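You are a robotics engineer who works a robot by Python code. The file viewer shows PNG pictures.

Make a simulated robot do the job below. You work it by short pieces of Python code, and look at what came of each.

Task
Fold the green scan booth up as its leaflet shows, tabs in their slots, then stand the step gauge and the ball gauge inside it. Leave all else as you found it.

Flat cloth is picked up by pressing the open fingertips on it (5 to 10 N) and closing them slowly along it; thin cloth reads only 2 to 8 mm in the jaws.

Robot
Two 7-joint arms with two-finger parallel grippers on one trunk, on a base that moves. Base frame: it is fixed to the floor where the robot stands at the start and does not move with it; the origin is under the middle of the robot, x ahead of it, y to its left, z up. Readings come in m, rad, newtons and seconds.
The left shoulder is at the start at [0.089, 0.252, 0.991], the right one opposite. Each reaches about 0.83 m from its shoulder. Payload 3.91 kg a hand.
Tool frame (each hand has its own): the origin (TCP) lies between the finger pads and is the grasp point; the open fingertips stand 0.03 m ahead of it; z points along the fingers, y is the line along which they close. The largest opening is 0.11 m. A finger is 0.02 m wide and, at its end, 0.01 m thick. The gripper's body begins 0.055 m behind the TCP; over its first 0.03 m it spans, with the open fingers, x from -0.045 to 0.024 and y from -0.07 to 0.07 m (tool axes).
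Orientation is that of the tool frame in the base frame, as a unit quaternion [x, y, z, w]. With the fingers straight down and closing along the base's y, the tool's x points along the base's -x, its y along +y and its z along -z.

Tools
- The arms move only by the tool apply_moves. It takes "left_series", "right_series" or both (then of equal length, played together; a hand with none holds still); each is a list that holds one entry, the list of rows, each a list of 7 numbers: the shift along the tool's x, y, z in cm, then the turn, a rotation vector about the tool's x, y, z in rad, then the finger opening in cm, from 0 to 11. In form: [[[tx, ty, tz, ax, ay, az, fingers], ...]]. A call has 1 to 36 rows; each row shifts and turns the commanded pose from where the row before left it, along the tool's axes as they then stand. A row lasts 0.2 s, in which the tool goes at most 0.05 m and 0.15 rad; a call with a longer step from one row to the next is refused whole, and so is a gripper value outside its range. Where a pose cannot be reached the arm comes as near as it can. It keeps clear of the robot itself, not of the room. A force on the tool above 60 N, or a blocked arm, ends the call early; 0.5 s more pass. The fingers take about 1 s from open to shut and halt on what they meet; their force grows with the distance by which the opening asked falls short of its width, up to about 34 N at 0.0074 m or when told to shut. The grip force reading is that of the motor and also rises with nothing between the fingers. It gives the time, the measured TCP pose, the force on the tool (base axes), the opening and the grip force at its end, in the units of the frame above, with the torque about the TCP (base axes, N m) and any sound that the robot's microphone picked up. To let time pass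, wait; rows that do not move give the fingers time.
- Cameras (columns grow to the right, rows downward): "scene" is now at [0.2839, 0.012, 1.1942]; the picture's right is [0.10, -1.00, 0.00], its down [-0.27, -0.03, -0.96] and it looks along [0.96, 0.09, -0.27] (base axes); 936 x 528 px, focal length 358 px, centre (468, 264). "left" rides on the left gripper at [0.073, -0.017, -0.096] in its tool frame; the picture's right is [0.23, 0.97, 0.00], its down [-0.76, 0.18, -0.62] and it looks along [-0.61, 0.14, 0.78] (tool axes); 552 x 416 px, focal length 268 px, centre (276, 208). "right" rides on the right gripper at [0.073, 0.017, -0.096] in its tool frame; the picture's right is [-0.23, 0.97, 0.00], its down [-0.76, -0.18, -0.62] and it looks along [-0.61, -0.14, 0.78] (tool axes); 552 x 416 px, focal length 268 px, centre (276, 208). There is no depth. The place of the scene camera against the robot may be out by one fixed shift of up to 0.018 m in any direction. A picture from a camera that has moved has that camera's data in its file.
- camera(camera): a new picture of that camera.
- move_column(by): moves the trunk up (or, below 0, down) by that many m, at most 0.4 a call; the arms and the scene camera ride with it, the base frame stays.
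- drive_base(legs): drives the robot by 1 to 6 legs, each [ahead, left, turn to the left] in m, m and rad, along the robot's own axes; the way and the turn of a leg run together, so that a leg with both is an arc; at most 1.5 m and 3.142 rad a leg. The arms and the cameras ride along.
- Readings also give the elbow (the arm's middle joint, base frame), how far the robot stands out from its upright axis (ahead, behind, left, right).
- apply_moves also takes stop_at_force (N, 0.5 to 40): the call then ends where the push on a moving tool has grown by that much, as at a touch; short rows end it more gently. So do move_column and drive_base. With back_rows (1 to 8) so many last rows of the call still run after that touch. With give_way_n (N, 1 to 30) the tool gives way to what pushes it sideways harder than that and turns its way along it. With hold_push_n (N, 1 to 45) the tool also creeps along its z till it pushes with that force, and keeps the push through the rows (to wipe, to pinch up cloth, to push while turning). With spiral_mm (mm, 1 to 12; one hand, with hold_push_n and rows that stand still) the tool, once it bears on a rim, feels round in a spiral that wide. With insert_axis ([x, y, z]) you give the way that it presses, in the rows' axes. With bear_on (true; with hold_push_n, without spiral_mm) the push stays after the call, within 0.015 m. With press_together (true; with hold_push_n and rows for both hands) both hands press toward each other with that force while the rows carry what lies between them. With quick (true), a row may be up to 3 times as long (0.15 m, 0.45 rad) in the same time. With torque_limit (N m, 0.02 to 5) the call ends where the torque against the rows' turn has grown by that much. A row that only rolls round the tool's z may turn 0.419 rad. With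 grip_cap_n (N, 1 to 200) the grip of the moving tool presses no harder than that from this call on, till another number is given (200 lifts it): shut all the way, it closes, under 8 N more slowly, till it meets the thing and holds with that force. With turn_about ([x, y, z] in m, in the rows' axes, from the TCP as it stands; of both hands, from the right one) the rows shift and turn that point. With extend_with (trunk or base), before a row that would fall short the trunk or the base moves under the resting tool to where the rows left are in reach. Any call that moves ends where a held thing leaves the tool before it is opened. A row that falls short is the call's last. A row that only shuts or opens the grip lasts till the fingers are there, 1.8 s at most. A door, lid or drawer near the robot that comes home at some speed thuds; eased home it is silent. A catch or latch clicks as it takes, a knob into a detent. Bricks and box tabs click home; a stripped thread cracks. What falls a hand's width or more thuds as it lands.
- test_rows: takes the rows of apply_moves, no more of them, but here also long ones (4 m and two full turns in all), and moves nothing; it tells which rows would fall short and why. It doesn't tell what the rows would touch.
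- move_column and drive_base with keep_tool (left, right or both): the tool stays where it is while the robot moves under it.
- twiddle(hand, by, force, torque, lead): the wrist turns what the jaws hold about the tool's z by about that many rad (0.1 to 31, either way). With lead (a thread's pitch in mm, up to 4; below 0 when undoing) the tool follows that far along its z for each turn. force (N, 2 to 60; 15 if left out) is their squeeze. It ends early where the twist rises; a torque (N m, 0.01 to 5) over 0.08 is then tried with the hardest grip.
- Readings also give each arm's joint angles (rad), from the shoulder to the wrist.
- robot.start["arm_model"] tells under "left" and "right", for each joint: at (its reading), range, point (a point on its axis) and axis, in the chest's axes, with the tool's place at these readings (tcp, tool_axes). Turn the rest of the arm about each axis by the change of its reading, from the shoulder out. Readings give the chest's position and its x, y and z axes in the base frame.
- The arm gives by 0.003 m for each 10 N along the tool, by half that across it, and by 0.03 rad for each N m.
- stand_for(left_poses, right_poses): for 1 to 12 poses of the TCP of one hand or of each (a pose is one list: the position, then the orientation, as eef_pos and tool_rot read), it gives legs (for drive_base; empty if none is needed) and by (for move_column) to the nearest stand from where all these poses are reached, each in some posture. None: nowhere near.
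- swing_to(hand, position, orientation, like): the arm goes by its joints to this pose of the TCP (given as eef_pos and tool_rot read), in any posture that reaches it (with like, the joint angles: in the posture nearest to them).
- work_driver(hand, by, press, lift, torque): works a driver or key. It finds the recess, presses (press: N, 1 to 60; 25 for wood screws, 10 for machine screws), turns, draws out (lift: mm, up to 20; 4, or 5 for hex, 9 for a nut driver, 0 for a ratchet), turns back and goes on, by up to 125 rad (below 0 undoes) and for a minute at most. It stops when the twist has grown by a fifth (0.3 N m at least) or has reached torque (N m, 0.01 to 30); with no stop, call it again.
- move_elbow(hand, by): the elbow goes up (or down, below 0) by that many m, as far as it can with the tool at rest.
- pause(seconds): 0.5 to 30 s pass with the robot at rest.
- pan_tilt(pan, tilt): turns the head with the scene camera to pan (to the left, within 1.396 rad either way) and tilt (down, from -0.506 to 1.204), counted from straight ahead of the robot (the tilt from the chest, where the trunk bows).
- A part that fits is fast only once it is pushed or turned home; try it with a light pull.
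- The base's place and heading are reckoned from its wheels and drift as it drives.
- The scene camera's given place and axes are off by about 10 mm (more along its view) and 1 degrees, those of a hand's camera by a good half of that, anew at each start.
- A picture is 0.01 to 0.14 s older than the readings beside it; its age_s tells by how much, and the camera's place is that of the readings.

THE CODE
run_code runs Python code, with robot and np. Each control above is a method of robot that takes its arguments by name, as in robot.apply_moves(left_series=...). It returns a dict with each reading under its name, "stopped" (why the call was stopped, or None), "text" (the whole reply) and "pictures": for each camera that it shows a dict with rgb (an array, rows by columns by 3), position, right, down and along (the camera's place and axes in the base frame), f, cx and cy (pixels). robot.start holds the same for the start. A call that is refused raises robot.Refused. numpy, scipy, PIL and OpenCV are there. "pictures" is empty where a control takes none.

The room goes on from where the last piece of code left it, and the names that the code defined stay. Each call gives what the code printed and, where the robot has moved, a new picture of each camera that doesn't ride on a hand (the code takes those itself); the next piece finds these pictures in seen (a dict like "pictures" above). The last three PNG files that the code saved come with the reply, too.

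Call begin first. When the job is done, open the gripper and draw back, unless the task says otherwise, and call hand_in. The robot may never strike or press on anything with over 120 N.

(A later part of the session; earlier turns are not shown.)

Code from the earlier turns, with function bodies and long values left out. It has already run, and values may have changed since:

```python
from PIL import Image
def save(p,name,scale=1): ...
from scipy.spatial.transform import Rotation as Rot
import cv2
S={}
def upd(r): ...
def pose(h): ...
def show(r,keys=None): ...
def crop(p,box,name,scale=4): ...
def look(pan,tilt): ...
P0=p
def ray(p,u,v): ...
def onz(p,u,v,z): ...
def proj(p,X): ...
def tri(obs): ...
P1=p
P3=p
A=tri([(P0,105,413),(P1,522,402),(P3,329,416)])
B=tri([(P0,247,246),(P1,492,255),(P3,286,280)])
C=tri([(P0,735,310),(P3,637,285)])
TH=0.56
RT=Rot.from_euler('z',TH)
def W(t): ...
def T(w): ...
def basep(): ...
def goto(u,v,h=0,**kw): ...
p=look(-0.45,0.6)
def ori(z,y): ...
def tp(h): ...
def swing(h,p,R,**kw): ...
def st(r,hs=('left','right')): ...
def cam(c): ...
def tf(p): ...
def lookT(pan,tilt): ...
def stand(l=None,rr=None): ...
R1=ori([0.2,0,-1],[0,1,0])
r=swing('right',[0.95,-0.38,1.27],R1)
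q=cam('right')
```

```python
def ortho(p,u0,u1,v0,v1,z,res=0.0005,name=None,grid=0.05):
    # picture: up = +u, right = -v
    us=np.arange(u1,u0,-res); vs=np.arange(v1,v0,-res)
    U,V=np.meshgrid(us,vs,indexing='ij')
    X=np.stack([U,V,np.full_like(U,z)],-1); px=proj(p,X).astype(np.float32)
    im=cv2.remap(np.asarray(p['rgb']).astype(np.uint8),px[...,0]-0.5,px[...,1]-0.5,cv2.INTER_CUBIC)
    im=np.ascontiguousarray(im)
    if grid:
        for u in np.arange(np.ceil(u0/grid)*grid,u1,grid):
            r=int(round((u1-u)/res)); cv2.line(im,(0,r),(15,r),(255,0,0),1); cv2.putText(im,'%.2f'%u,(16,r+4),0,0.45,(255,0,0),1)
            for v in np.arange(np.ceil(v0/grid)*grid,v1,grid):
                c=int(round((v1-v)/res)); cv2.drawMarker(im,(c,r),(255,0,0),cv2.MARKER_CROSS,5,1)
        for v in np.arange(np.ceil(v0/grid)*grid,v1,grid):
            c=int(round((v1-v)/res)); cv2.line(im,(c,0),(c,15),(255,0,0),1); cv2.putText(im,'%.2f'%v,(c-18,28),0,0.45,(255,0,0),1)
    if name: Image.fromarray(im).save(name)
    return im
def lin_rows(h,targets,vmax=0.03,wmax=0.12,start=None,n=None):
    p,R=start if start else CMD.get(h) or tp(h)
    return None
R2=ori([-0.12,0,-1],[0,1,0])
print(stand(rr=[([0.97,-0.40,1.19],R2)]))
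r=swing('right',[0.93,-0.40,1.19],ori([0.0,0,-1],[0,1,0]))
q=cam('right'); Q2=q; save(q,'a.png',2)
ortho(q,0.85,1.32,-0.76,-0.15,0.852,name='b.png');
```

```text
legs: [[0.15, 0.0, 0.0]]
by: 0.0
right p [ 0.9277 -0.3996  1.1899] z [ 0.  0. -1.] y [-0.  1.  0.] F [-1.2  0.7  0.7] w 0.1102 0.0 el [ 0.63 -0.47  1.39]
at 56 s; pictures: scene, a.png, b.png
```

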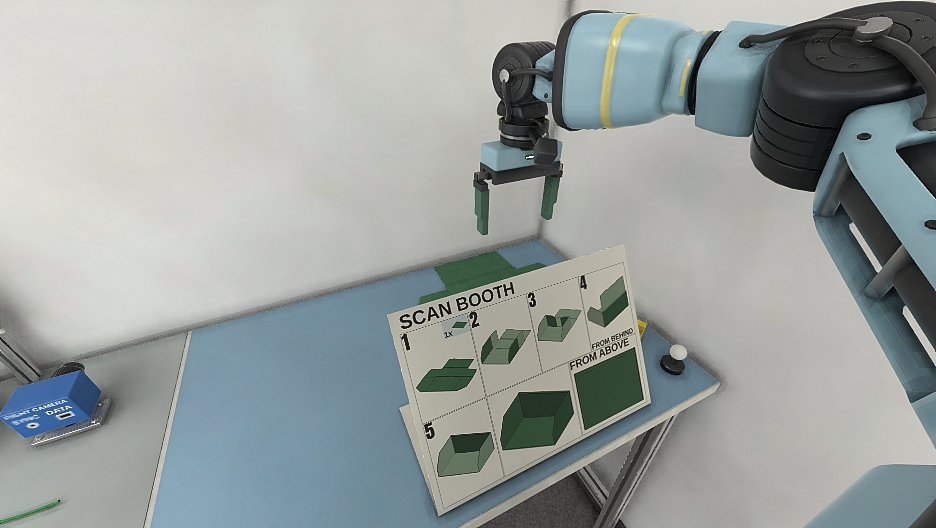

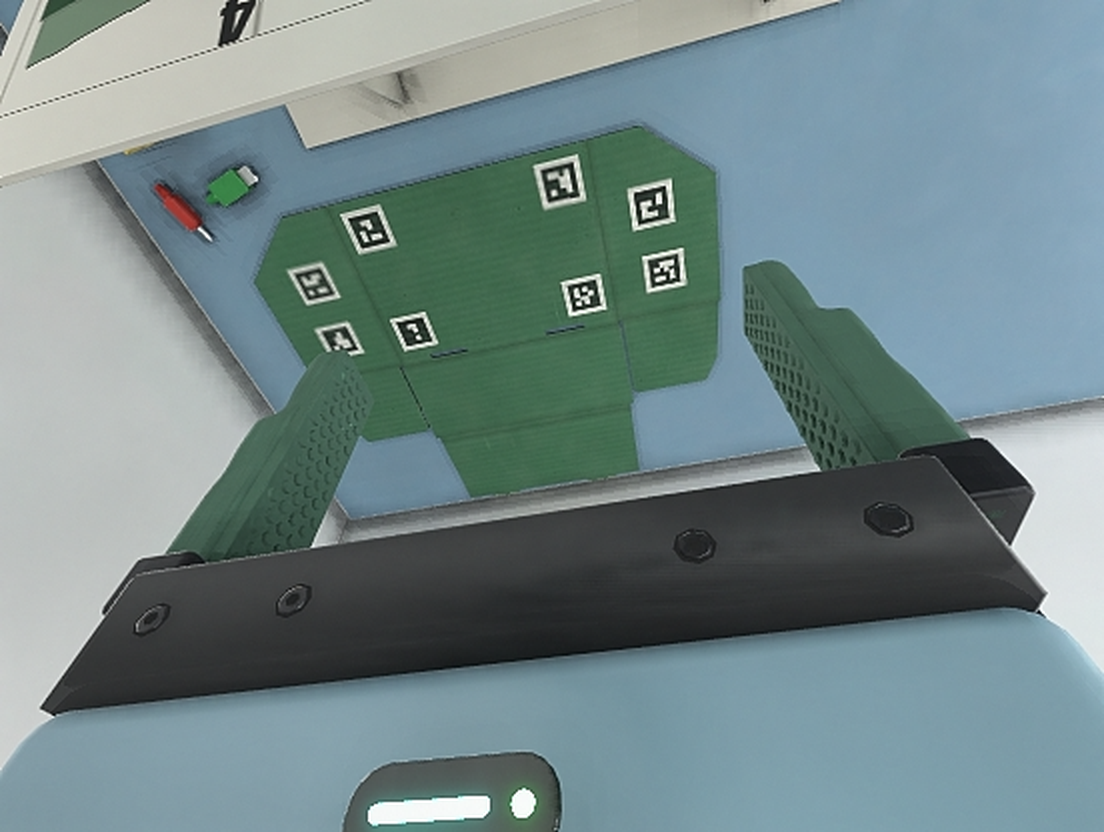

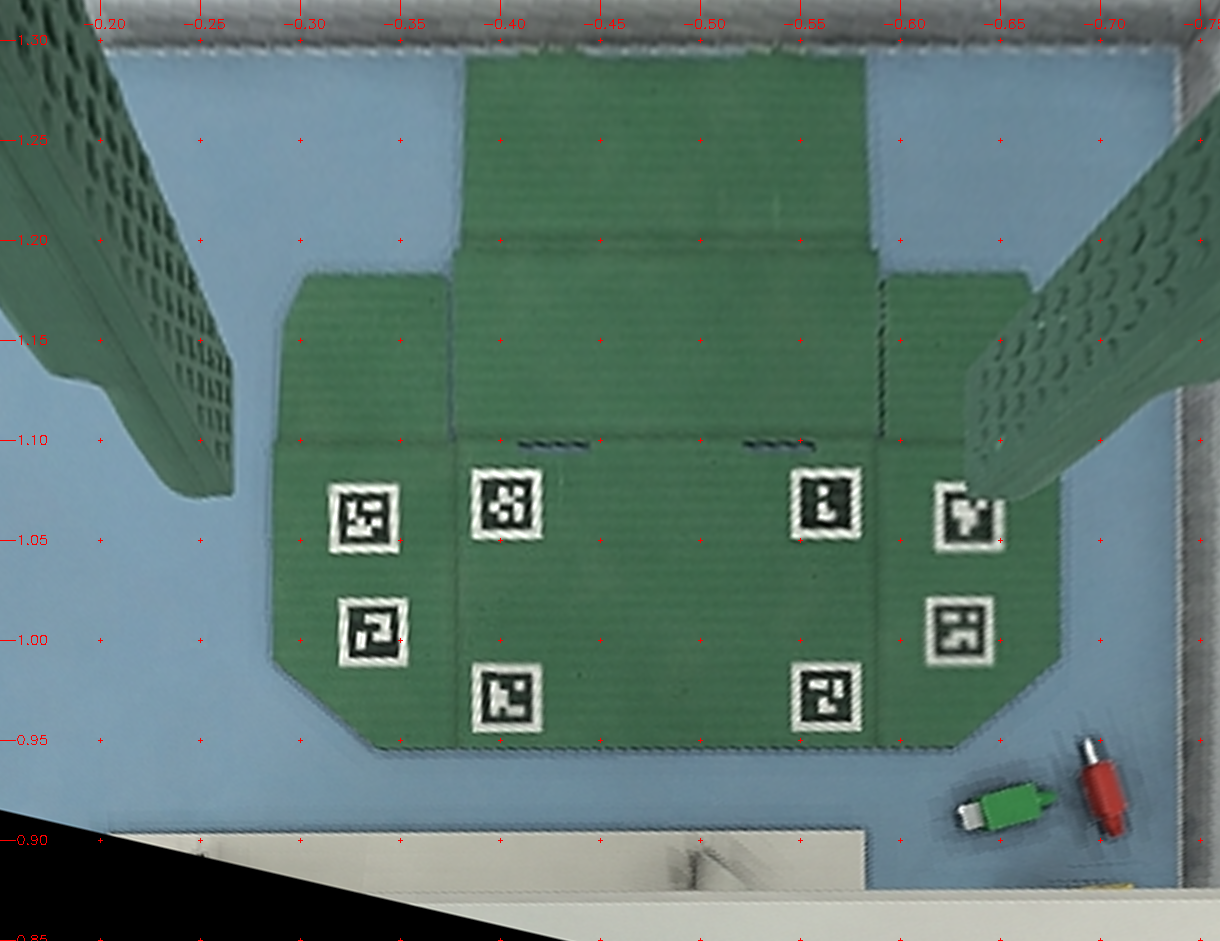

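```python
import time; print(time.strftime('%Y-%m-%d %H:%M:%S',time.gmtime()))
CAMP={'right':np.array([0.073,0.017,-0.096]),'left':np.array([0.073,-0.017,-0.096])}
# leaflet plane
r=swing('right',[0.80,-0.38,1.25],ori([0.0,0,-1],[0,1,0]))
Rl=ori([0.45,0,-0.89],[0,1,0])
r=swing('right',[0.68,-0.36,1.17],Rl)
q=cam('right'); Q3=q; Image.fromarray(q['rgb'][::-1,::-1].astype(np.uint8)).resize((1104,832),Image.BICUBIC).save('a.png')
```

```text
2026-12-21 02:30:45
right p [ 0.7996 -0.3802  1.2511] z [ 0.  0. -1.] y [0.01 1.   0.  ] F [0.1 0.5 0.4] w 0.1102 0.1 el [ 0.53 -0.54  1.43]
Traceback (most recent call last):
  File "code11", line 7, in <module>
    r=swing('right',[0.68,-0.36,1.17],Rl)
  File "code9", line 8, in swing
    r=upd(robot.swing_to(hand=h,position=list(map(float,W(p))),orientation=list(map(float,(RT*R).as_quat())),**kw)); st(r,h); return r
          ~~~~~~~~~~~~~~^^^^^^^^^^^^^^^^^^^^^^^^^^^^^^^^^^^^^^^^^^^^^^^^^^^^^^^^^^^^^^^^^^^^^^^^^^^^^^^^^^^^^^^^^^
Refused: it found no way there; nothing moved
at 58 s; pictures: scene
```

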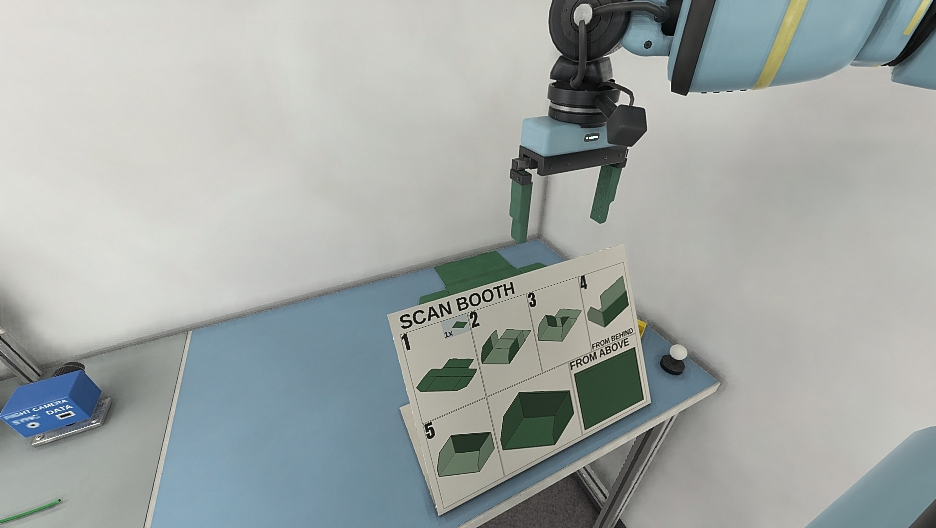

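```python
from scipy.spatial.transform import Slerp
GR={'left':11.0,'right':11.0}
def interp(p0,R0,p1,R1,step=0.03,ang=0.12,n=None):
    p0=np.array(p0,float);p1=np.array(p1,float)
    rv=(R0.inv()*R1).as_rotvec()
    if n is None: n=max(1,int(np.ceil(max(np.linalg.norm(p1-p0)/step,np.linalg.norm(rv)/ang)-1e-6)))
    return [(p0+(p1-p0)*k/n,R0*Rot.from_rotvec(rv*k/n)) for k in range(1,n+1)]
def torows(p,R,poses,g):
    rows=[]
    for i,(p1,R1) in enumerate(poses):
        gi=g[i] if hasattr(g,'__len__') else g
        rows.append([float(x) for x in list(R.inv().apply(np.array(p1)-p)*100)+list((R.inv()*R1).as_rotvec())+[gi]]); p,R=np.array(p1),R1
    return rows
def path(h,wps,step=0.03,ang=0.12,start=None):
    p,R=start or tp(h); out=[]
    for w in wps:
        if isinstance(w,tuple): p1,R1=w
        else: p1,R1=w,None
        if p1 is None: p1=p
        if R1 is None: R1=R
        out+=interp(p,R,p1,R1,step,ang); p,R=np.array(p1,float),R1
    return out
def test(h,wps,**k):
    p,R=tp(h); poses=path(h,wps,step=0.25,ang=0.6)
    r=robot.test_rows(**{h+'_series':[torows(p,R,poses,GR[h])]}); print(r['text']); return r
def mv(h,wps,g=None,step=0.03,ang=0.12,quiet=False,**kw):
    if g is not None: GR[h]=g
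    poses=path(h,wps,step,ang)
    while poses:
        ch,poses=poses[:36],poses[36:]
        p,R=tp(h)
        r=upd(robot.apply_moves(**{h+'_series':[torows(p,R,ch,GR[h])]},**kw))
        if r['stopped']: break
    if not quiet or r['stopped']: st(r,h)
    return r
def grip(h,g,n=1,**kw):
    GR[h]=g
    r=upd(robot.apply_moves(**{h+'_series':[[[0,0,0,0,0,0,g]]*n]},**kw)); st(r,h); return r
def hsave(q,name,s=2,flip=True):
    a=np.asarray(q['rgb']).astype(np.uint8)
    if flip: a=a[::-1,::-1]
    Image.fromarray(np.ascontiguousarray(a)).resize((int(a.shape[1]*s),int(a.shape[0]*s)),Image.BICUBIC).save(name)
test('right',[([0.68,-0.36,1.17],Rl)])
test('right',[([0.70,-0.36,1.17],ori([0.2,0,-1],[0,1,0]))])
print(S['right_joint angles'])
```

```text
right hand would fall short: row 1 (row 1: joint 4 at its end (1 is at the shoulder); short by 0.008 m and 0.017 rad; the last pose is in reach with the trunk moved by -0.1 m; with extend_with the robot looks for a place from which the rows are in reach)
every row is in reach
[-0.522, 2.288, 0.846, 1.682, -1.021, 1.548, -2.522]
at 58 s; pictures: scene
```

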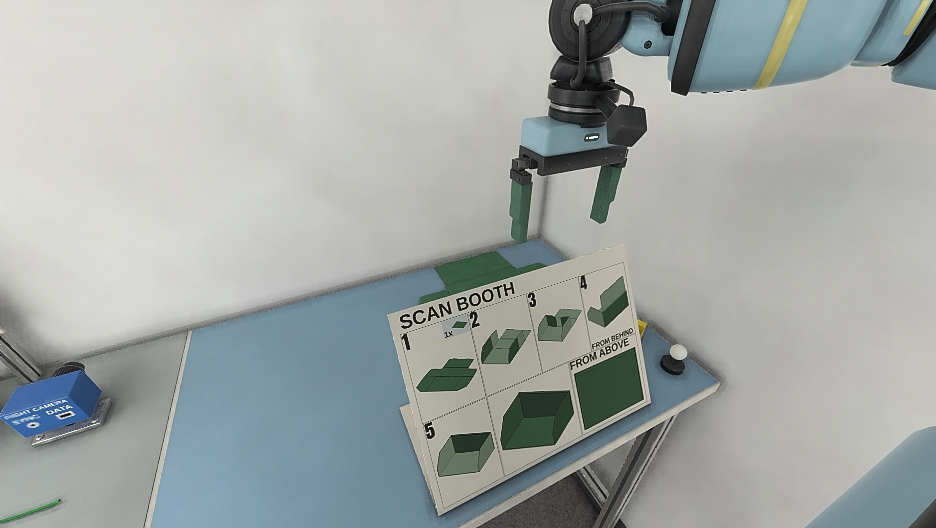

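```python
mv('right',[([0.75,-0.36,1.16],ori([0.3,0,-1],[0,1,0]))])
q=cam('right'); Q3=q; hsave(q,'a.png',2.5)
p=lookT(-0.75,0.75); crop(p,(280,170,600,470),'b.png',4)
```

```text
right p [ 0.7511 -0.3594  1.1609] z [ 0.28 -0.   -0.96] y [-0.  1. -0.] F [-0.2  0.2  1.4] w 0.1102 0.0 el [ 0.49 -0.58  1.39]
at 60 s; pictures: scene, a.png, b.png
```

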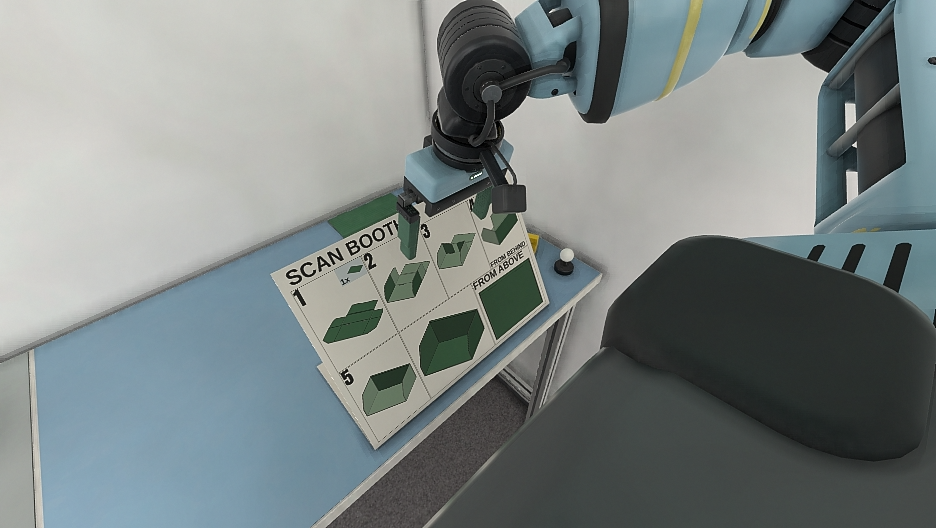

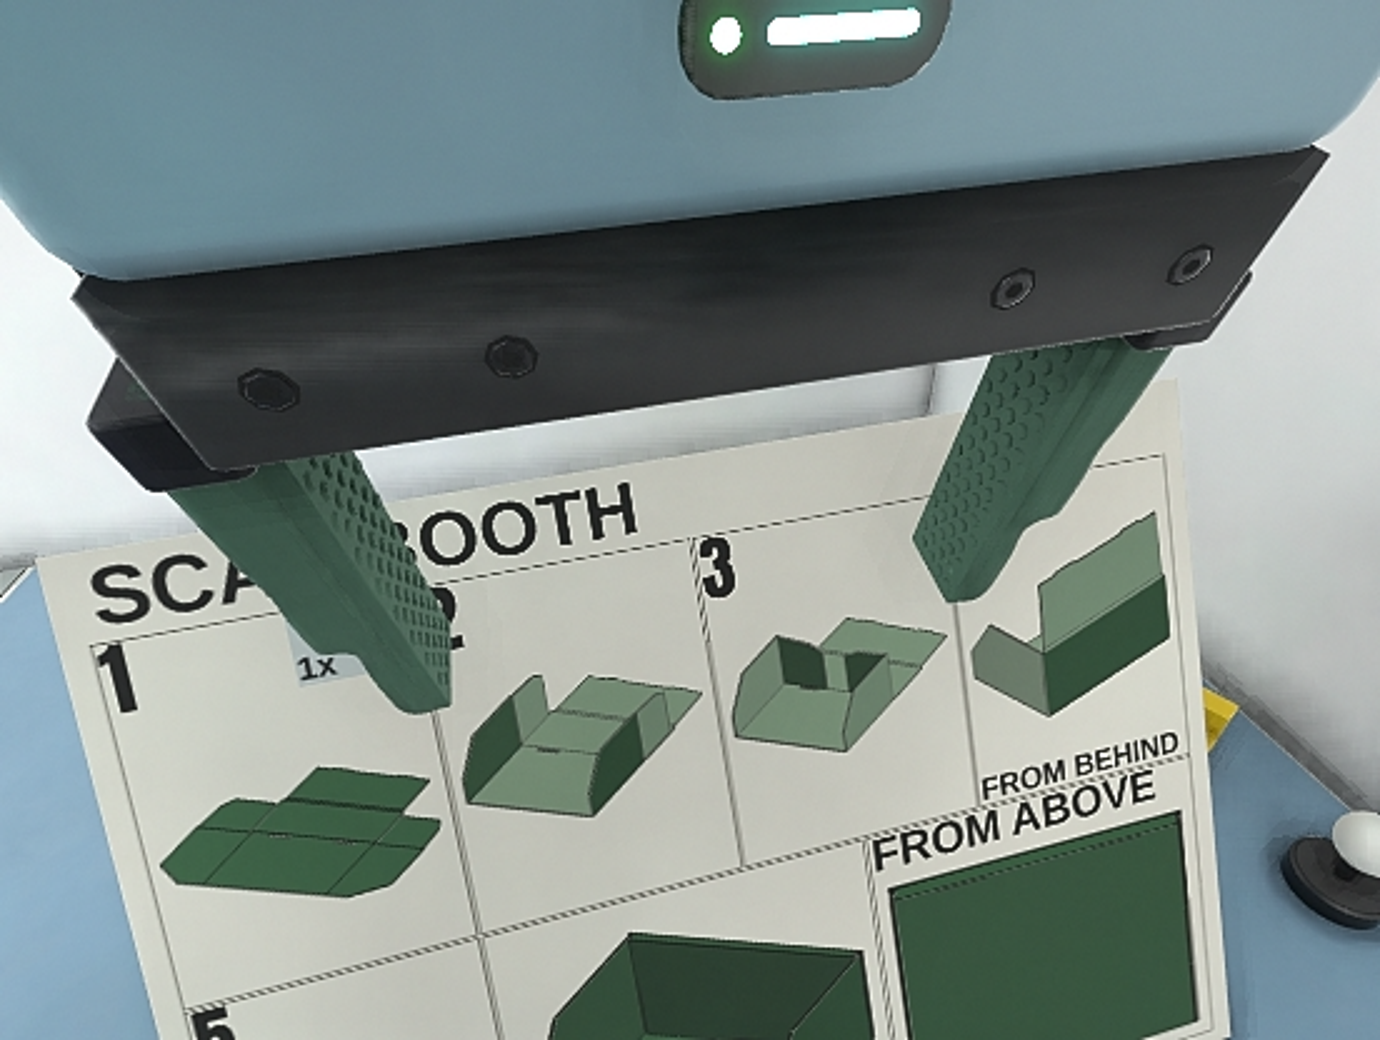

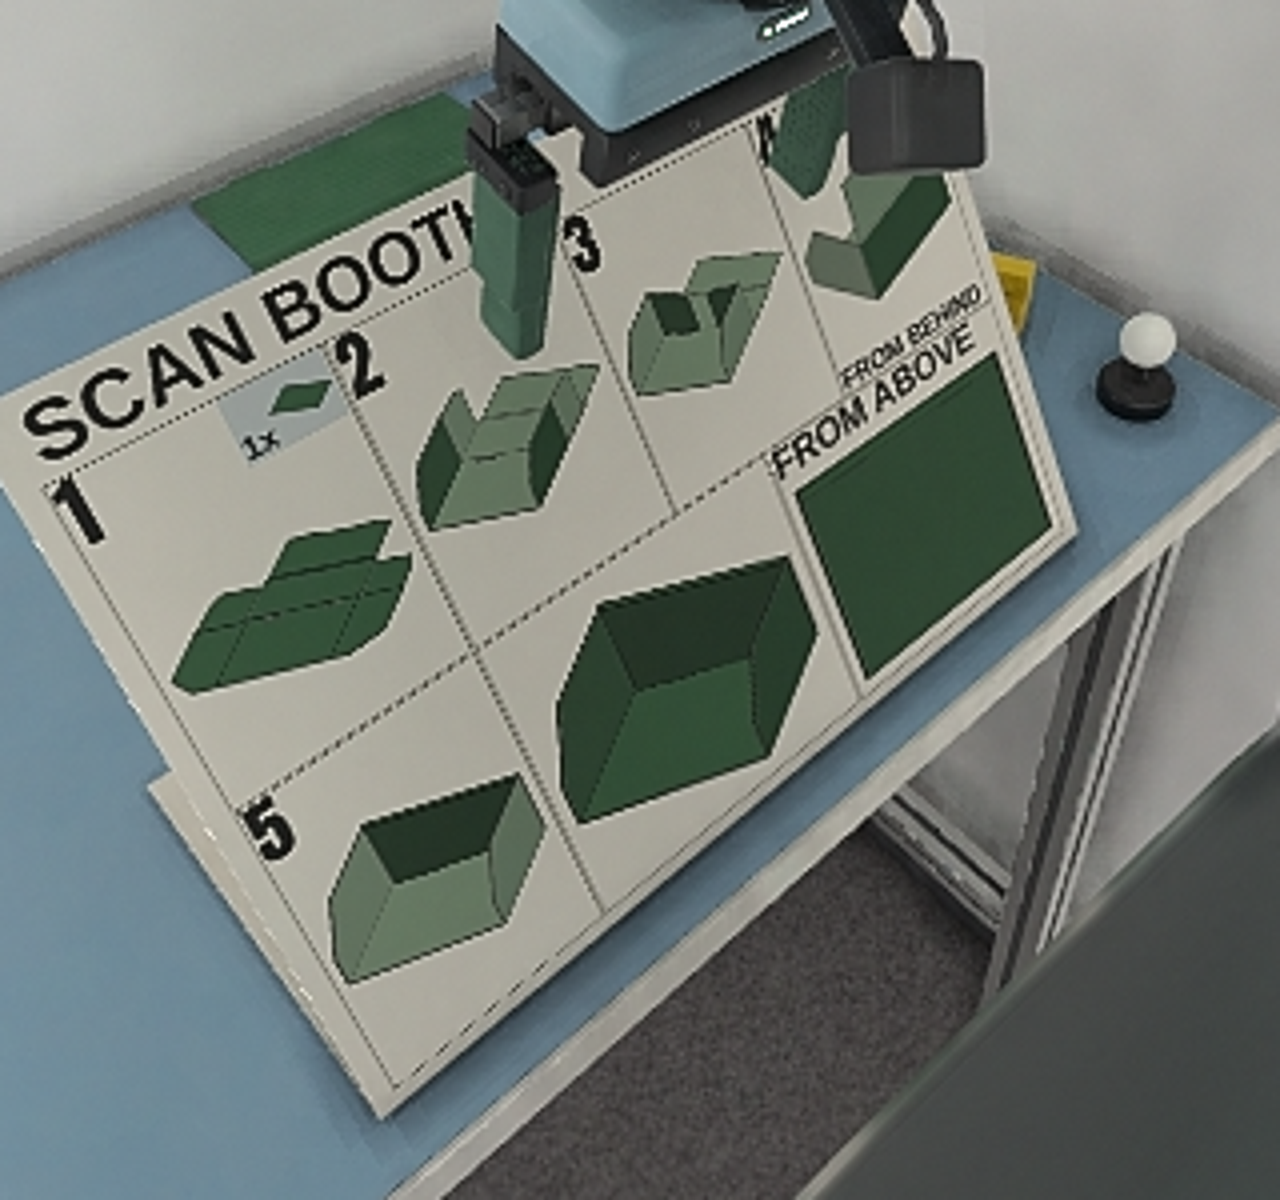

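```python
mv('right',[([0.70,-0.33,1.28],ori([0.0,0,-1],[0,1,0]))])
print(basep(),tp('left')[0])
Rl=ori([0,0,-1],[1,0,0])   # -x of tool -> -v
print(Rl.as_matrix())
r=test('left',[([0.62,0.42,1.20],Rl)])
print({k:v for k,v in r.items() if k!='text'})
```

```text
right p [ 0.6977 -0.3332  1.2786] z [ 0.01  0.01 -1.  ] y [-0.01  1.    0.01] F [-0.5 -0.5  1.1] w 0.1102 0.0 el [ 0.48 -0.55  1.45]
[ 0.36613272 -0.04648499 -0.002     ] [0.68550193 0.25018537 1.3701    ]
[[ 0.  1.  0.]
 [ 1.  0.  0.]
 [ 0.  0. -1.]]
every row is in reach
{'stopped': None, 'every row is in reach': '', 'pictures': {}}
at 62 s; pictures: scene
```

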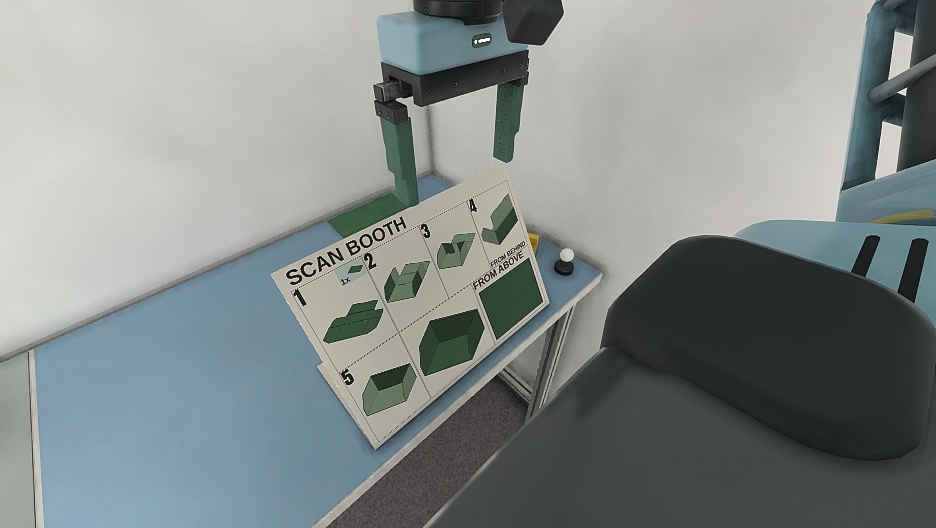

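```python
mv('left',[([0.58,0.50,1.20],Rl)])
q=cam('left'); hsave(q,'a.png',2); print(q['position']); QB=q
print(S['left_joint angles'])
```

```text
left p [0.578  0.5003 1.1999] z [ 0.  0. -1.] y [ 1. -0.  0.] F [-1.   0.7  0.4] w 0.1101 0.2 el [0.27 0.5  1.35]
[0.56264451 0.57306353 1.2968    ]
[1.112, 2.053, -0.773, 2.04, 1.92, -1.665, -1.459]
at 65 s; pictures: scene, a.png
```

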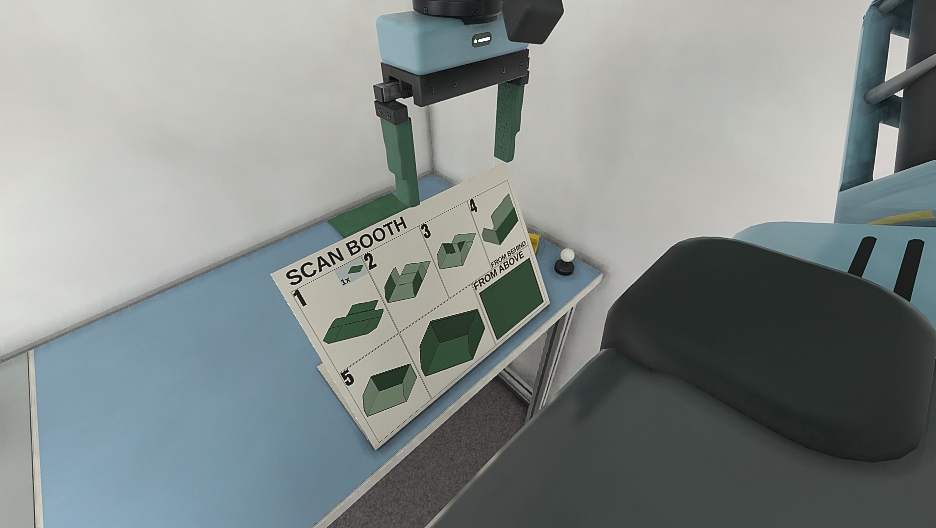

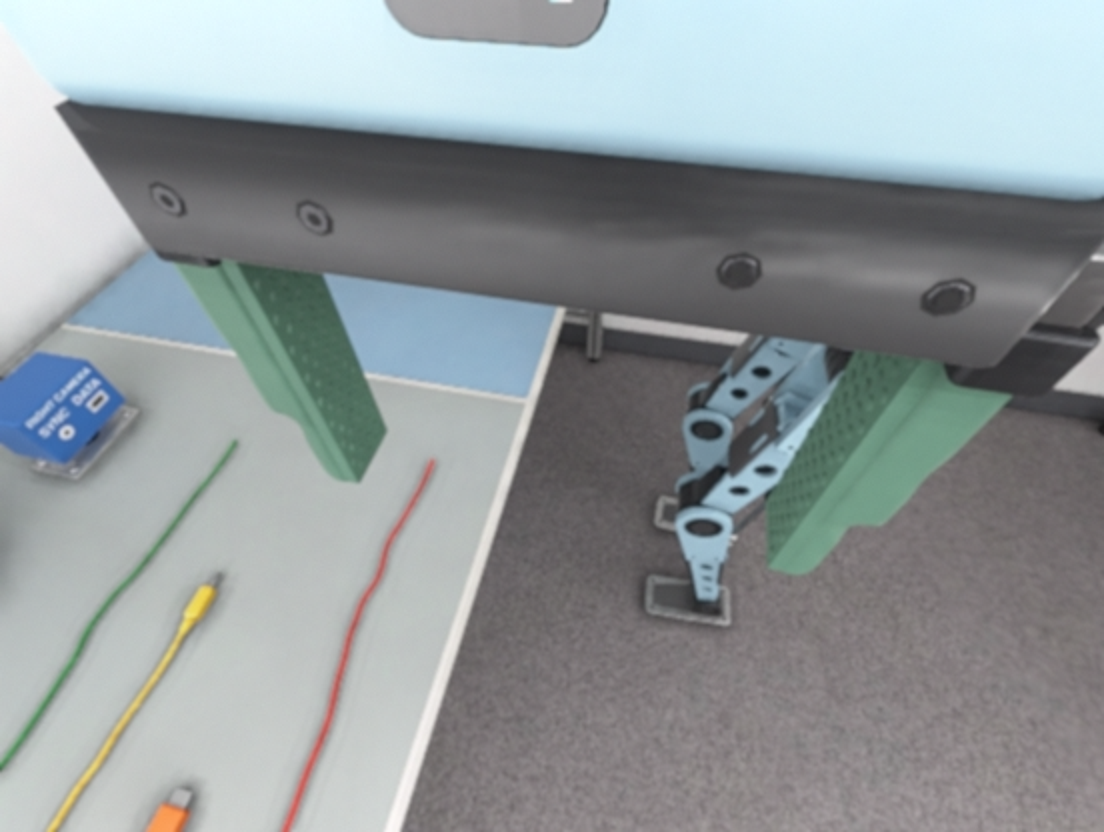

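```python
mv('left',[([0.58,0.44,1.10],ori([0,-0.6,-1],[1,0,0]))])
q=cam('left'); hsave(q,'a.png',2); print(q['position']); QB=q
print(S['left_joint angles'],T(S['chest position']))
for u,v in[(0.4,-0.046),(0.45,-0.046),(0.5,-0.046)]:
    print(u,[np.round((np.array([552,416])-proj(q,[u,v,z]))*2) for z in(0.75,0.85,0.95,1.05)])
```

```text
left p [0.5816 0.4405 1.1   ] z [-0.   -0.52 -0.86] y [ 1.  0. -0.] F [ 0.8  0.6 -0.3] w 0.1101 0.1 el [0.28 0.52 1.32]
[0.5646414  0.55328115 1.1443    ]
[1.178, 1.997, -1.215, 1.997, 2.264, -1.379, -1.656] [ 0.35181844 -0.04954954  1.2582    ]
0.4 [array([738., 575.]), array([759., 505.]), array([782., 428.]), array([808., 340.])]
0.45 [array([698., 566.]), array([716., 497.]), array([736., 419.]), array([759., 333.])]
0.5 [array([658., 557.]), array([674., 488.]), array([692., 411.]), array([711., 325.])]
at 67 s; pictures: scene, a.png
```

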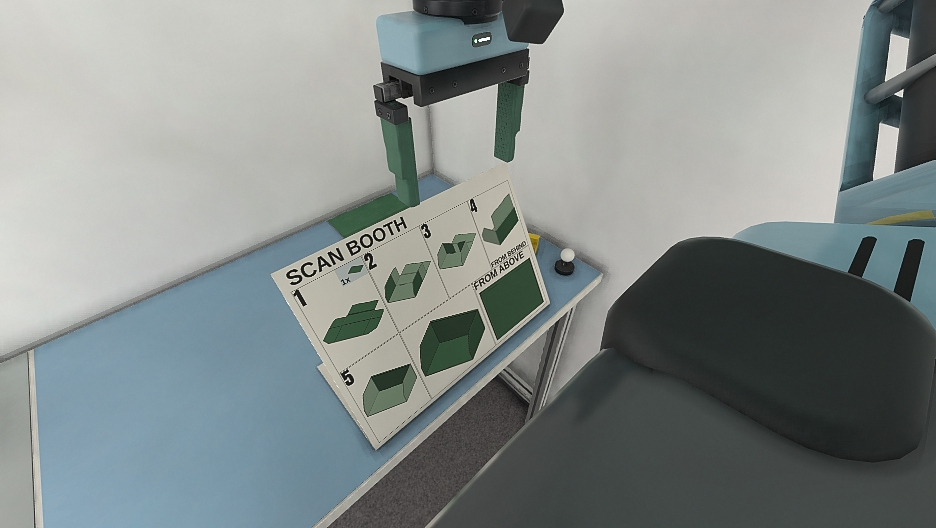

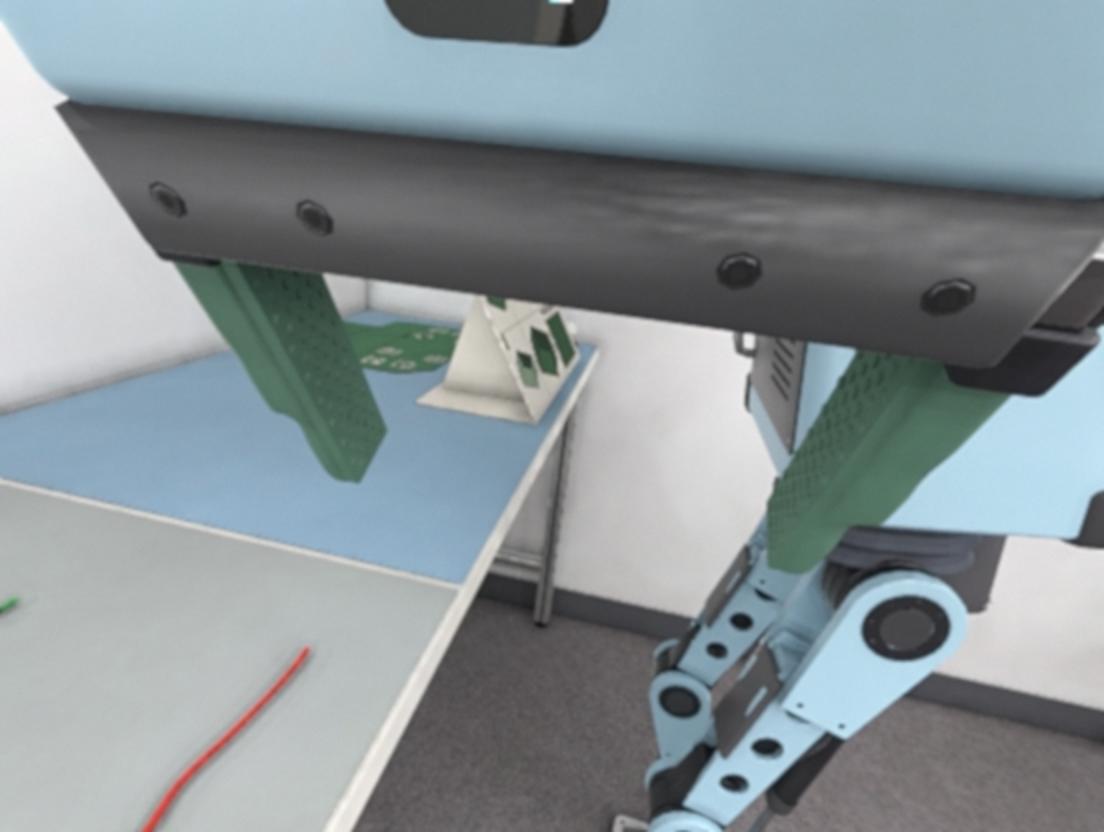

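```python
Rd=ori([0,0,-1],[0,1,0])
mv('left',[([0.62,0.40,1.2],ori([0,0,-1],[1,0,0])),([0.72,0.2,1.2],Rd)])
print(S['left_joint angles'])
r=goto(0.47,-0.02)
CH=[]
for b in(-0.05,-0.05):
    r=upd(robot.move_column(by=b)); CH.append((T(S['chest position'])-[basep()[0],basep()[1],0],S['chest axes'][2])); st(r)
print(CH)
p=lookT(-0.1,0.75)
```

```text
left p [0.7205 0.2002 1.2008] z [-0.  0. -1.] y [0. 1. 0.] F [ 0.1 -0.3 -0.2] w 0.1101 0.0 el [0.58 0.46 1.31]
[1.899, 0.963, -1.358, 2.093, 1.855, -1.836, 1.173]
drive None [ 0.472 -0.025  0.005]
left p [0.8239 0.2276 1.1524] z [-0.  0. -1.] y [0. 1. 0.] F [-0.3 -0.1  0.4] w 0.1101 0.1 el [0.73 0.48 1.2 ]
right p [ 0.8042 -0.304   1.2281] z [ 0.  0. -1.] y [-0.  1.  0.] F [0.  0.  0.2] w 0.1102 0.0 el [ 0.6  -0.53  1.4 ]
left p [0.8249 0.2275 1.1021] z [-0.  0. -1.] y [0. 1. 0.] F [-0.3  0.2 -0.4] w 0.1101 0.1 el [0.74 0.49 1.15]
right p [ 0.8047 -0.306   1.1772] z [ 0.01  0.   -1.  ] y [-0.  1.  0.] F [ 0.5 -0.2 -0.3] w 0.1102 0.1 el [ 0.6  -0.54  1.34]
[(array([2.14338636e-02, 4.89377367e-04, 1.21200000e+00]), [0.2724, 0.172, 0.9467]), (array([0.04152354, 0.00241164, 1.1586    ]), [0.3647, 0.2302, 0.9022])]
at 77 s; pictures: scene
```

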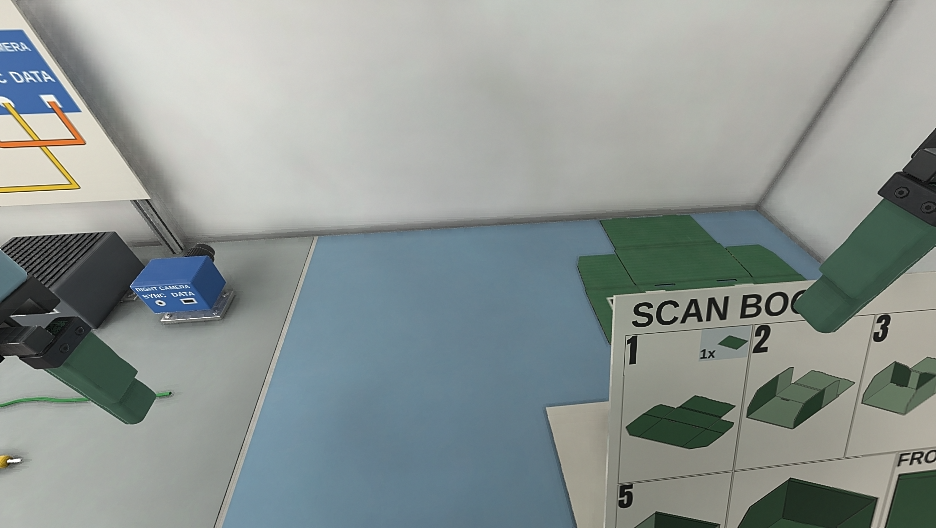

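```python
mv('right',[[0.80,-0.33,1.27]])
mv('left',[[0.88,0.05,1.0],[0.88,0.05,0.90]],g=0.0)
r=mv('left',[[0.88,0.05,0.865]],step=0.002,stop_at_force=4)
print(r['text'])
q=cam('left'); hsave(q,'a.png')
```

```text
right p [ 0.7976 -0.3307  1.2702] z [ 0.01  0.   -1.  ] y [-0.  1.  0.] F [-0.8  1.1 -0.1] w 0.1102 0.0 el [ 0.58 -0.53  1.36]
left p [0.8762 0.0507 0.8999] z [-0.  0. -1.] y [0. 1. 0.] F [ 0.6  0.4 -0.7] w 0.0 26.0 el [0.84 0.36 1.1 ]
STOPPED: stopped in row 13 (left hand): the force on the tool changed by as much as was asked; the commanded pose now lies on the row's line, as far along as the tool got
left p [0.8798 0.0511 0.8806] z [-0.  0. -1.] y [0.01 1.   0.  ] F [0.2 0.5 0.3] w 0.0 26.9 el [0.83 0.36 1.09]
clock: 84.1
left_eef_pos: [0.7183, 0.5106, 0.8806]
left_tool_rot: [-0.274, 0.962, 0.0, -0.001]
left_force: [-0.1, 0.5, 0.3]
left_wrist_torque: [0.04, 0.01, -0.01]
left_grip_width: 0.0
left_grasp_force: 26.9
left_joint angles: [1.85, 0.475, -1.621, 1.991, 1.381, -1.517, 1.52]
left_elbow: [0.5144, 0.7465, 1.0928]
right_eef_pos: [0.852, 0.1451, 1.2685]
right_tool_rot: [-0.278, 0.961, 0.002, 0.002]
right_force: [0.4, 0.2, -0.2]
right_wrist_torque: [-0.04, 0.02, 0.01]
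right_grip_width: 0.1102
right_grasp_force: 0.1
right_joint angles: [0.311, 2.206, 0.843, 1.936, -0.717, 1.829, -2.332]
right_elbow: [0.7771, -0.1393, 1.3558]
left joints allow a turn about the tool's z of: [4.538, -1.571]
trunk travel left (down, up): [-0.41, 0.105]
robot x, y, heading: [0.4135, 0.2302, 0.565]
stands out: [0.46, 0.287, 0.437, 0.587]
chest position: [0.4484, 0.2545, 1.1558]
chest axes: [[0.7613, 0.4805, -0.4355], [-0.5337, 0.8457, 0.0], [0.3683, 0.2324, 0.9002]]
head pan, tilt: [-0.099, 0.749]
stopped in row 13 (left hand): the force on the tool changed by as much as was asked; the commanded pose now lies on the row's line, as far along as the tool got
at 84 s; pictures: scene, a.png
```

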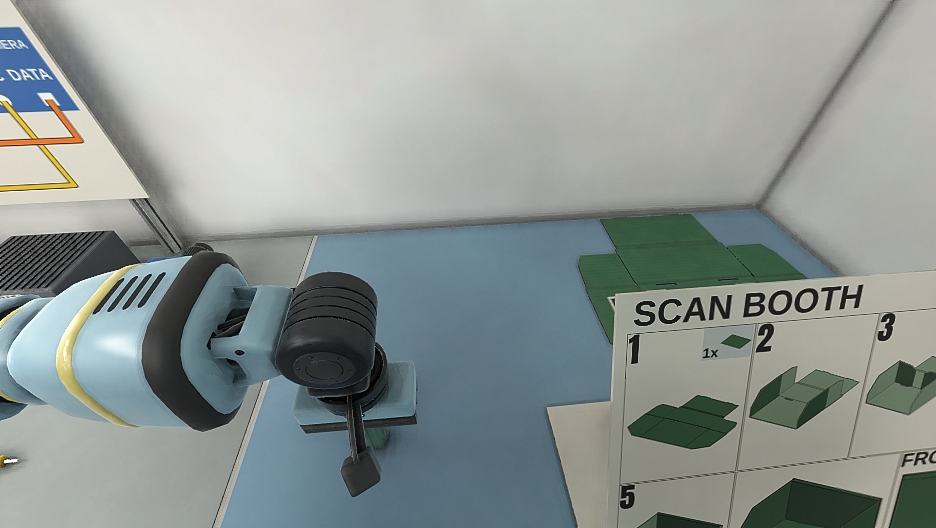

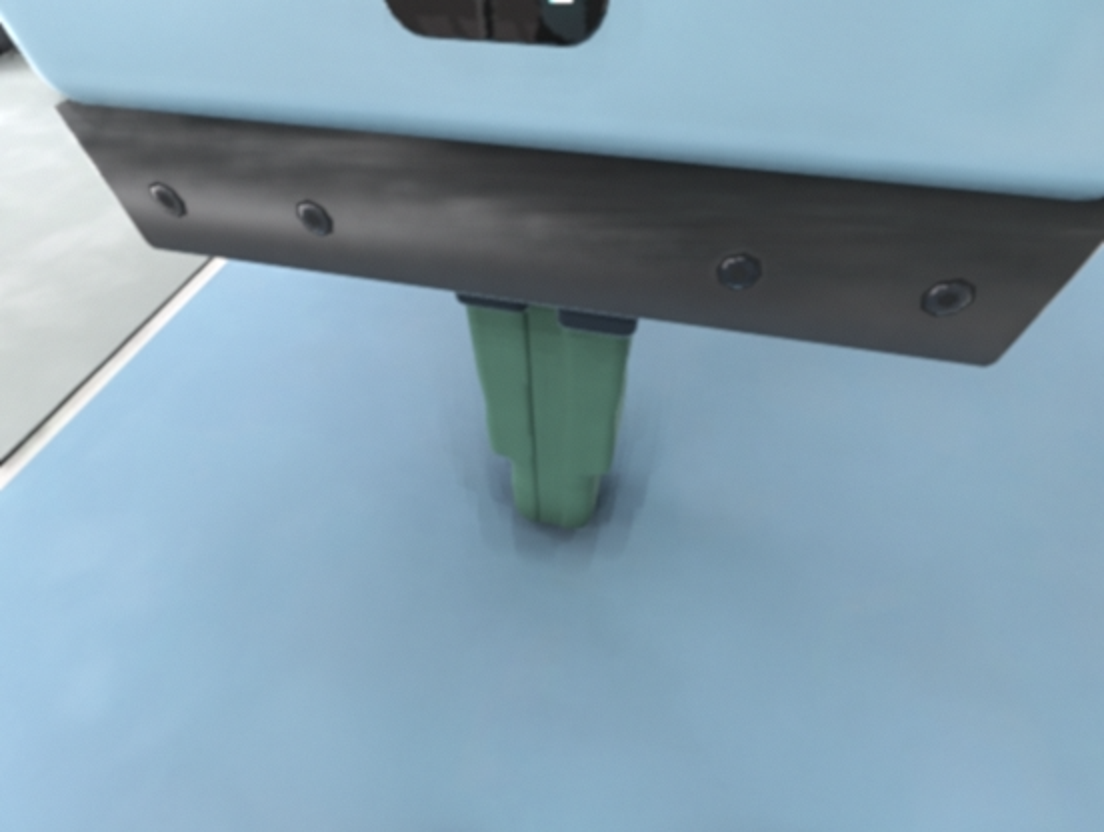

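```python
def rel(h,d,n=1,still=0,g=None,**kw):
    if g is not None: GR[h]=g
    p,R=tp(h); dd=R.inv().apply(np.array(d,float))*100/n
    rows=[[float(x) for x in dd]+[0,0,0,GR[h]]]*n+[[0,0,0,0,0,0,GR[h]]]*still
    r=upd(robot.apply_moves(**{h+'_series':[rows]},**kw)); st(r,h); return r
for i in range(4): rel('left',[0,0,-0.001],still=3)
rel('left',[0,0,0.08],n=3)
Rg=ori([0.4,-0.4,-0.82],[0.7,0.7,0])
def tip2tcp(tip,R,off=(0,0,0.03)): return np.array(tip,float)-R.apply(off)
pg=tip2tcp([1.07,-0.335,0.853],Rg,(0.01,0,0.03)); print(pg)
test('left',[([0.95,-0.02,0.97],Rg),pg+[0,0.1,0.04],pg+[0,0,0.03],pg,pg+[-0.01,0.2,0],pg+[-0.01,0.5,0]])
```

```text
left p [0.8798 0.051  0.8806] z [-0.  0. -1.] y [0. 1. 0.] F [0.  1.4 2.7] w 0.0 26.4 el [0.84 0.36 1.09]
left p [0.8797 0.0509 0.8806] z [-0.  0. -1.] y [0. 1. 0.] F [-1.4  3.5  5.4] w 0.0 26.5 el [0.84 0.36 1.09]
left p [0.8797 0.0509 0.8806] z [-0.  0. -1.] y [0. 1. 0.] F [0.1 3.1 7.1] w 0.0 26.6 el [0.84 0.35 1.1 ]
left p [0.8797 0.051  0.8806] z [ 0. -0. -1.] y [ 0.  1. -0.] F [-1.1  1.9  9.8] w 0.0 26.3 el [0.84 0.36 1.09]
left p [0.8808 0.051  0.9557] z [-0. -0. -1.] y [ 0.  1. -0.] F [ 0.1  0.6 -0.2] w 0.0 26.8 el [0.84 0.36 1.13]
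[ 1.06377457 -0.32877457  0.88337249]
left hand would fall short: row 4, 5, 6 (row 4: the arm would meet the robot's body; short by 0.089 m and 0.0 rad; another posture of the arm reaches the last pose; with extend_with the robot looks for a place from which the rows are in reach)
at 89 s; pictures: scene
```

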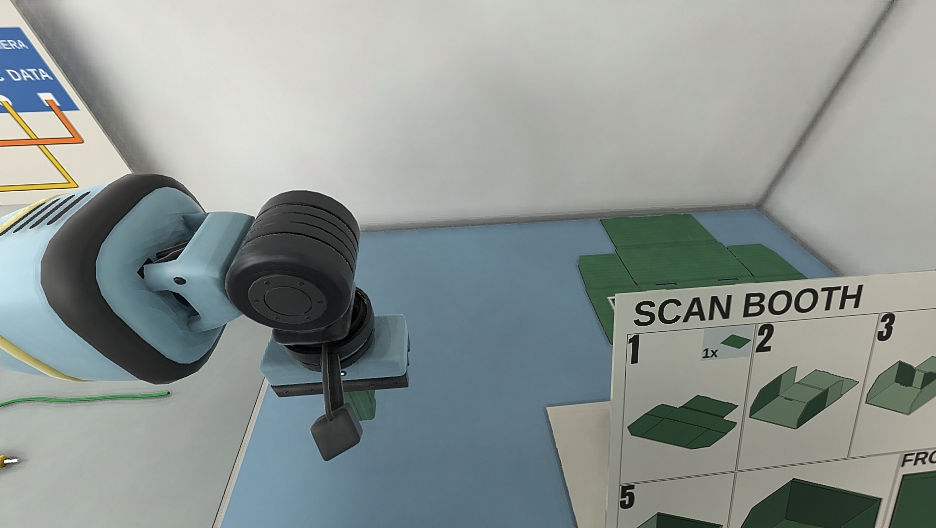

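```python
from scipy.optimize import least_squares
AM=robot.start['arm_model']
def chest():
    Rc=RT.inv()*Rot.from_matrix(np.array(S['chest axes']).T); return T(S['chest position']),Rc
def fk(h,q,ch=None):
    m=AM[h]; R=np.eye(3); t=np.zeros(3); pts=[]
    for i in range(7):
        a=np.array(m['axis'][i]);a=a/np.linalg.norm(a);p=np.array(m['point'][i])
        pts.append(R@p+t)
        Ri=Rot.from_rotvec(a*(q[i]-m['at'][i])).as_matrix()
        t=R@(p-Ri@p)+t; R=R@Ri
    tcp=R@np.array(m['tcp'])+t; Rt=R@np.array(m['tool_axes']).T
    c,Rc=ch or chest(); M=Rc.as_matrix()
    return M@tcp+c, M@Rt, np.array(pts)@M.T+c
for h in('left','right'):
    p,Rm,pts=fk(h,S[h+'_joint angles']); print(p,tp(h)[0],np.round(Rm,2),pts[3],T(S[h+'_elbow']),pts[5])
def chest_at(u,v,hd,zc):
    zs=[1.0014,1.1586,1.212,1.26]; xs=[0.0726,0.0415,0.0214,-0.0143]; ps=[0.632,0.446,0.328,0.139]
    Rz=Rot.from_euler('z',hd)
    return np.array([u,v,zc])+Rz.apply([np.interp(zc,zs,xs),0,0]), Rz*Rot.from_euler('y',np.interp(zc,zs,ps))
def ik(h,p,R,q0,ch=None,wq=0.002):
    rg=np.array(AM[h]['range']); Rm=R.as_matrix(); q0=np.clip(q0,rg[:,0]+.03,rg[:,1]-.03); ch=ch or chest()
    def f(q):
        a,M,_=fk(h,q,ch); return np.r_[a-p,0.3*Rot.from_matrix(Rm.T@M).as_rotvec(),wq*(q-q0)]
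    s=least_squares(f,q0,bounds=(rg[:,0]+.02,rg[:,1]-.02)); return s.x,np.linalg.norm(s.fun[:6])
def iks(h,p,R,ch=None,n=25,seed=0):
    rs=np.random.RandomState(seed); rg=np.array(AM[h]['range']); out=[]
    for i in range(n):
        q,e=ik(h,p,R,rs.uniform(rg[:,0],rg[:,1]),ch,wq=0.0005)
        if e<0.003: out.append(q)
    return out
ch=chest_at(0.46,-0.03,-0.45,1.156)
for q in iks('left',pg,Rg,ch,12): print(np.round(q,2),np.round(fk('left',q,ch)[2][[1,3,5]],2).tolist())
```

```text
[0.88086591 0.05104358 0.95544431] [0.88083514 0.05100297 0.9557    ] [[-1.  0. -0.]
 [ 0.  1. -0.]
 [ 0. -0. -1.]] [0.84075648 0.35686337 1.12854849] [0.84372845 0.35647244 1.1252    ] [0.8810021  0.0513217  1.14539548]
[ 0.79878052 -0.33020979  1.26932495] [ 0.800048   -0.33068488  1.2692    ] [[-1.   -0.01  0.  ]
 [-0.01  1.    0.  ]
 [-0.    0.   -1.  ]] [ 0.58437803 -0.52897591  1.35765378] [ 0.58155865 -0.52913924  1.3565    ] [ 0.79805483 -0.33076534  1.45927414]
[ 1.21 -0.38 -0.16  1.16 -0.15 -1.37 -0.02] [[0.62, 0.17, 1.15], [0.78, -0.05, 0.95], [0.99, -0.25, 1.04]]
[ 1.97  0.13 -1.85  1.16 -2.    0.87 -2.21] [[0.62, 0.17, 1.15], [0.93, 0.04, 1.12], [0.99, -0.25, 1.04]]
[ 1.32 -0.11 -0.6   1.16  0.23 -1.36  0.29] [[0.62, 0.17, 1.15], [0.84, 0.01, 0.95], [0.99, -0.25, 1.04]]
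[ 1.21 -0.38 -0.16  1.16 -0.16 -1.37 -0.02] [[0.62, 0.17, 1.15], [0.78, -0.05, 0.95], [0.99, -0.25, 1.04]]
[ 1.6   0.11 -1.19  1.16 -2.44  1.19 -2.49] [[0.62, 0.17, 1.15], [0.91, 0.04, 1.02], [0.99, -0.25, 1.04]]
[ 1.21 -0.38 -0.16  1.16 -0.16 -1.37 -0.02] [[0.62, 0.17, 1.15], [0.78, -0.05, 0.95], [0.99, -0.25, 1.04]]
[ 1.36 -0.07 -0.69  1.16 -2.83  1.34 -2.79] [[0.62, 0.17, 1.15], [0.85, 0.01, 0.96], [0.99, -0.25, 1.04]]
[ 1.41 -0.01 -0.82  1.16  0.42 -1.31  0.44] [[0.62, 0.17, 1.15], [0.87, 0.02, 0.97], [0.99, -0.25, 1.04]]
at 89 s; pictures: none, as the robot has not moved
```

```python
def segd(a,b,c,d):
    t=np.linspace(0,1,40)[:,None]; A=a+(b-a)*t; B=c+(d-c)*t
    return np.min(np.linalg.norm(A[:,None]-B[None],axis=2))
LT=(np.array([0.87,-0.15,1.116]),np.array([0.87,-0.58,1.116])); LS=(np.array([0.87,-0.15,1.116]),np.array([0.70,-0.15,0.85])); LS2=(np.array([0.87,-0.2,1.116]),np.array([0.9,-0.2,0.85]))
def clear(h,q=None,ch=None):
    p,M,pts=fk(h,S[h+'_joint angles'] if q is None else q,ch)
    camp=p+M@CAMP[h]
    out={}
    for n,(a,b) in dict(up=(pts[1],pts[3]),fore=(pts[3],pts[5]),hand=(pts[5],p),cam=(camp,camp)).items():
        out[n]=round(min(segd(a,b,*L) for L in(LT,LS,LS2)),3)
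    return out,'el',np.round(pts[3],2),'wr',np.round(pts[5],2)
mv('left',[[0.80,0.28,1.08]])
r=upd(robot.move_column(by=0.07))
goto(0.52,0.03)
print(T(S['chest position']),clear('right'))
test('right',[([1.0,-0.31,1.22],Rd),[1.06,-0.32,1.05],[1.06,-0.32,0.88],[1.05,-0.1,0.88],[1.05,0.1,0.88]])
test('right',[([1.0,-0.31,1.22],ori([0.2,0,-1],[0,1,0])),[1.06,-0.32,1.05],[1.06,-0.32,0.88],[1.05,-0.1,0.88],[1.05,0.1,0.88]])
p=lookT(-0.3,0.8)
```

```text
left p [0.7996 0.2774 1.0824] z [-0. -0. -1.] y [ 0.01  1.   -0.  ] F [-0.8  0.4  0.6] w 0.0 26.1 el [0.66 0.54 1.17]
drive None [0.519 0.037 0.005]
[0.5301749  0.03443876 1.2311    ] ({'up': np.float64(0.335), 'fore': np.float64(0.398), 'hand': np.float64(0.225), 'cam': np.float64(0.334)}, 'el', array([ 0.61, -0.46,  1.45]), 'wr', array([ 0.85, -0.27,  1.53]))
right hand would fall short: row 4, 5 (row 4: joint 1, 2 at its end (1 is at the shoulder); short by 0.144 m and 0.0 rad; another posture of the arm reaches the last pose; with extend_with the robot looks for a place from which the rows are in reach)
right hand would fall short: row 4, 5 (row 4: joint 1, 2 at its end (1 is at the shoulder); short by 0.1 m and 0.0 rad; another posture of the arm reaches the last pose; with extend_with the robot looks for a place from which the rows are in reach)
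at 95 s; pictures: scene
```

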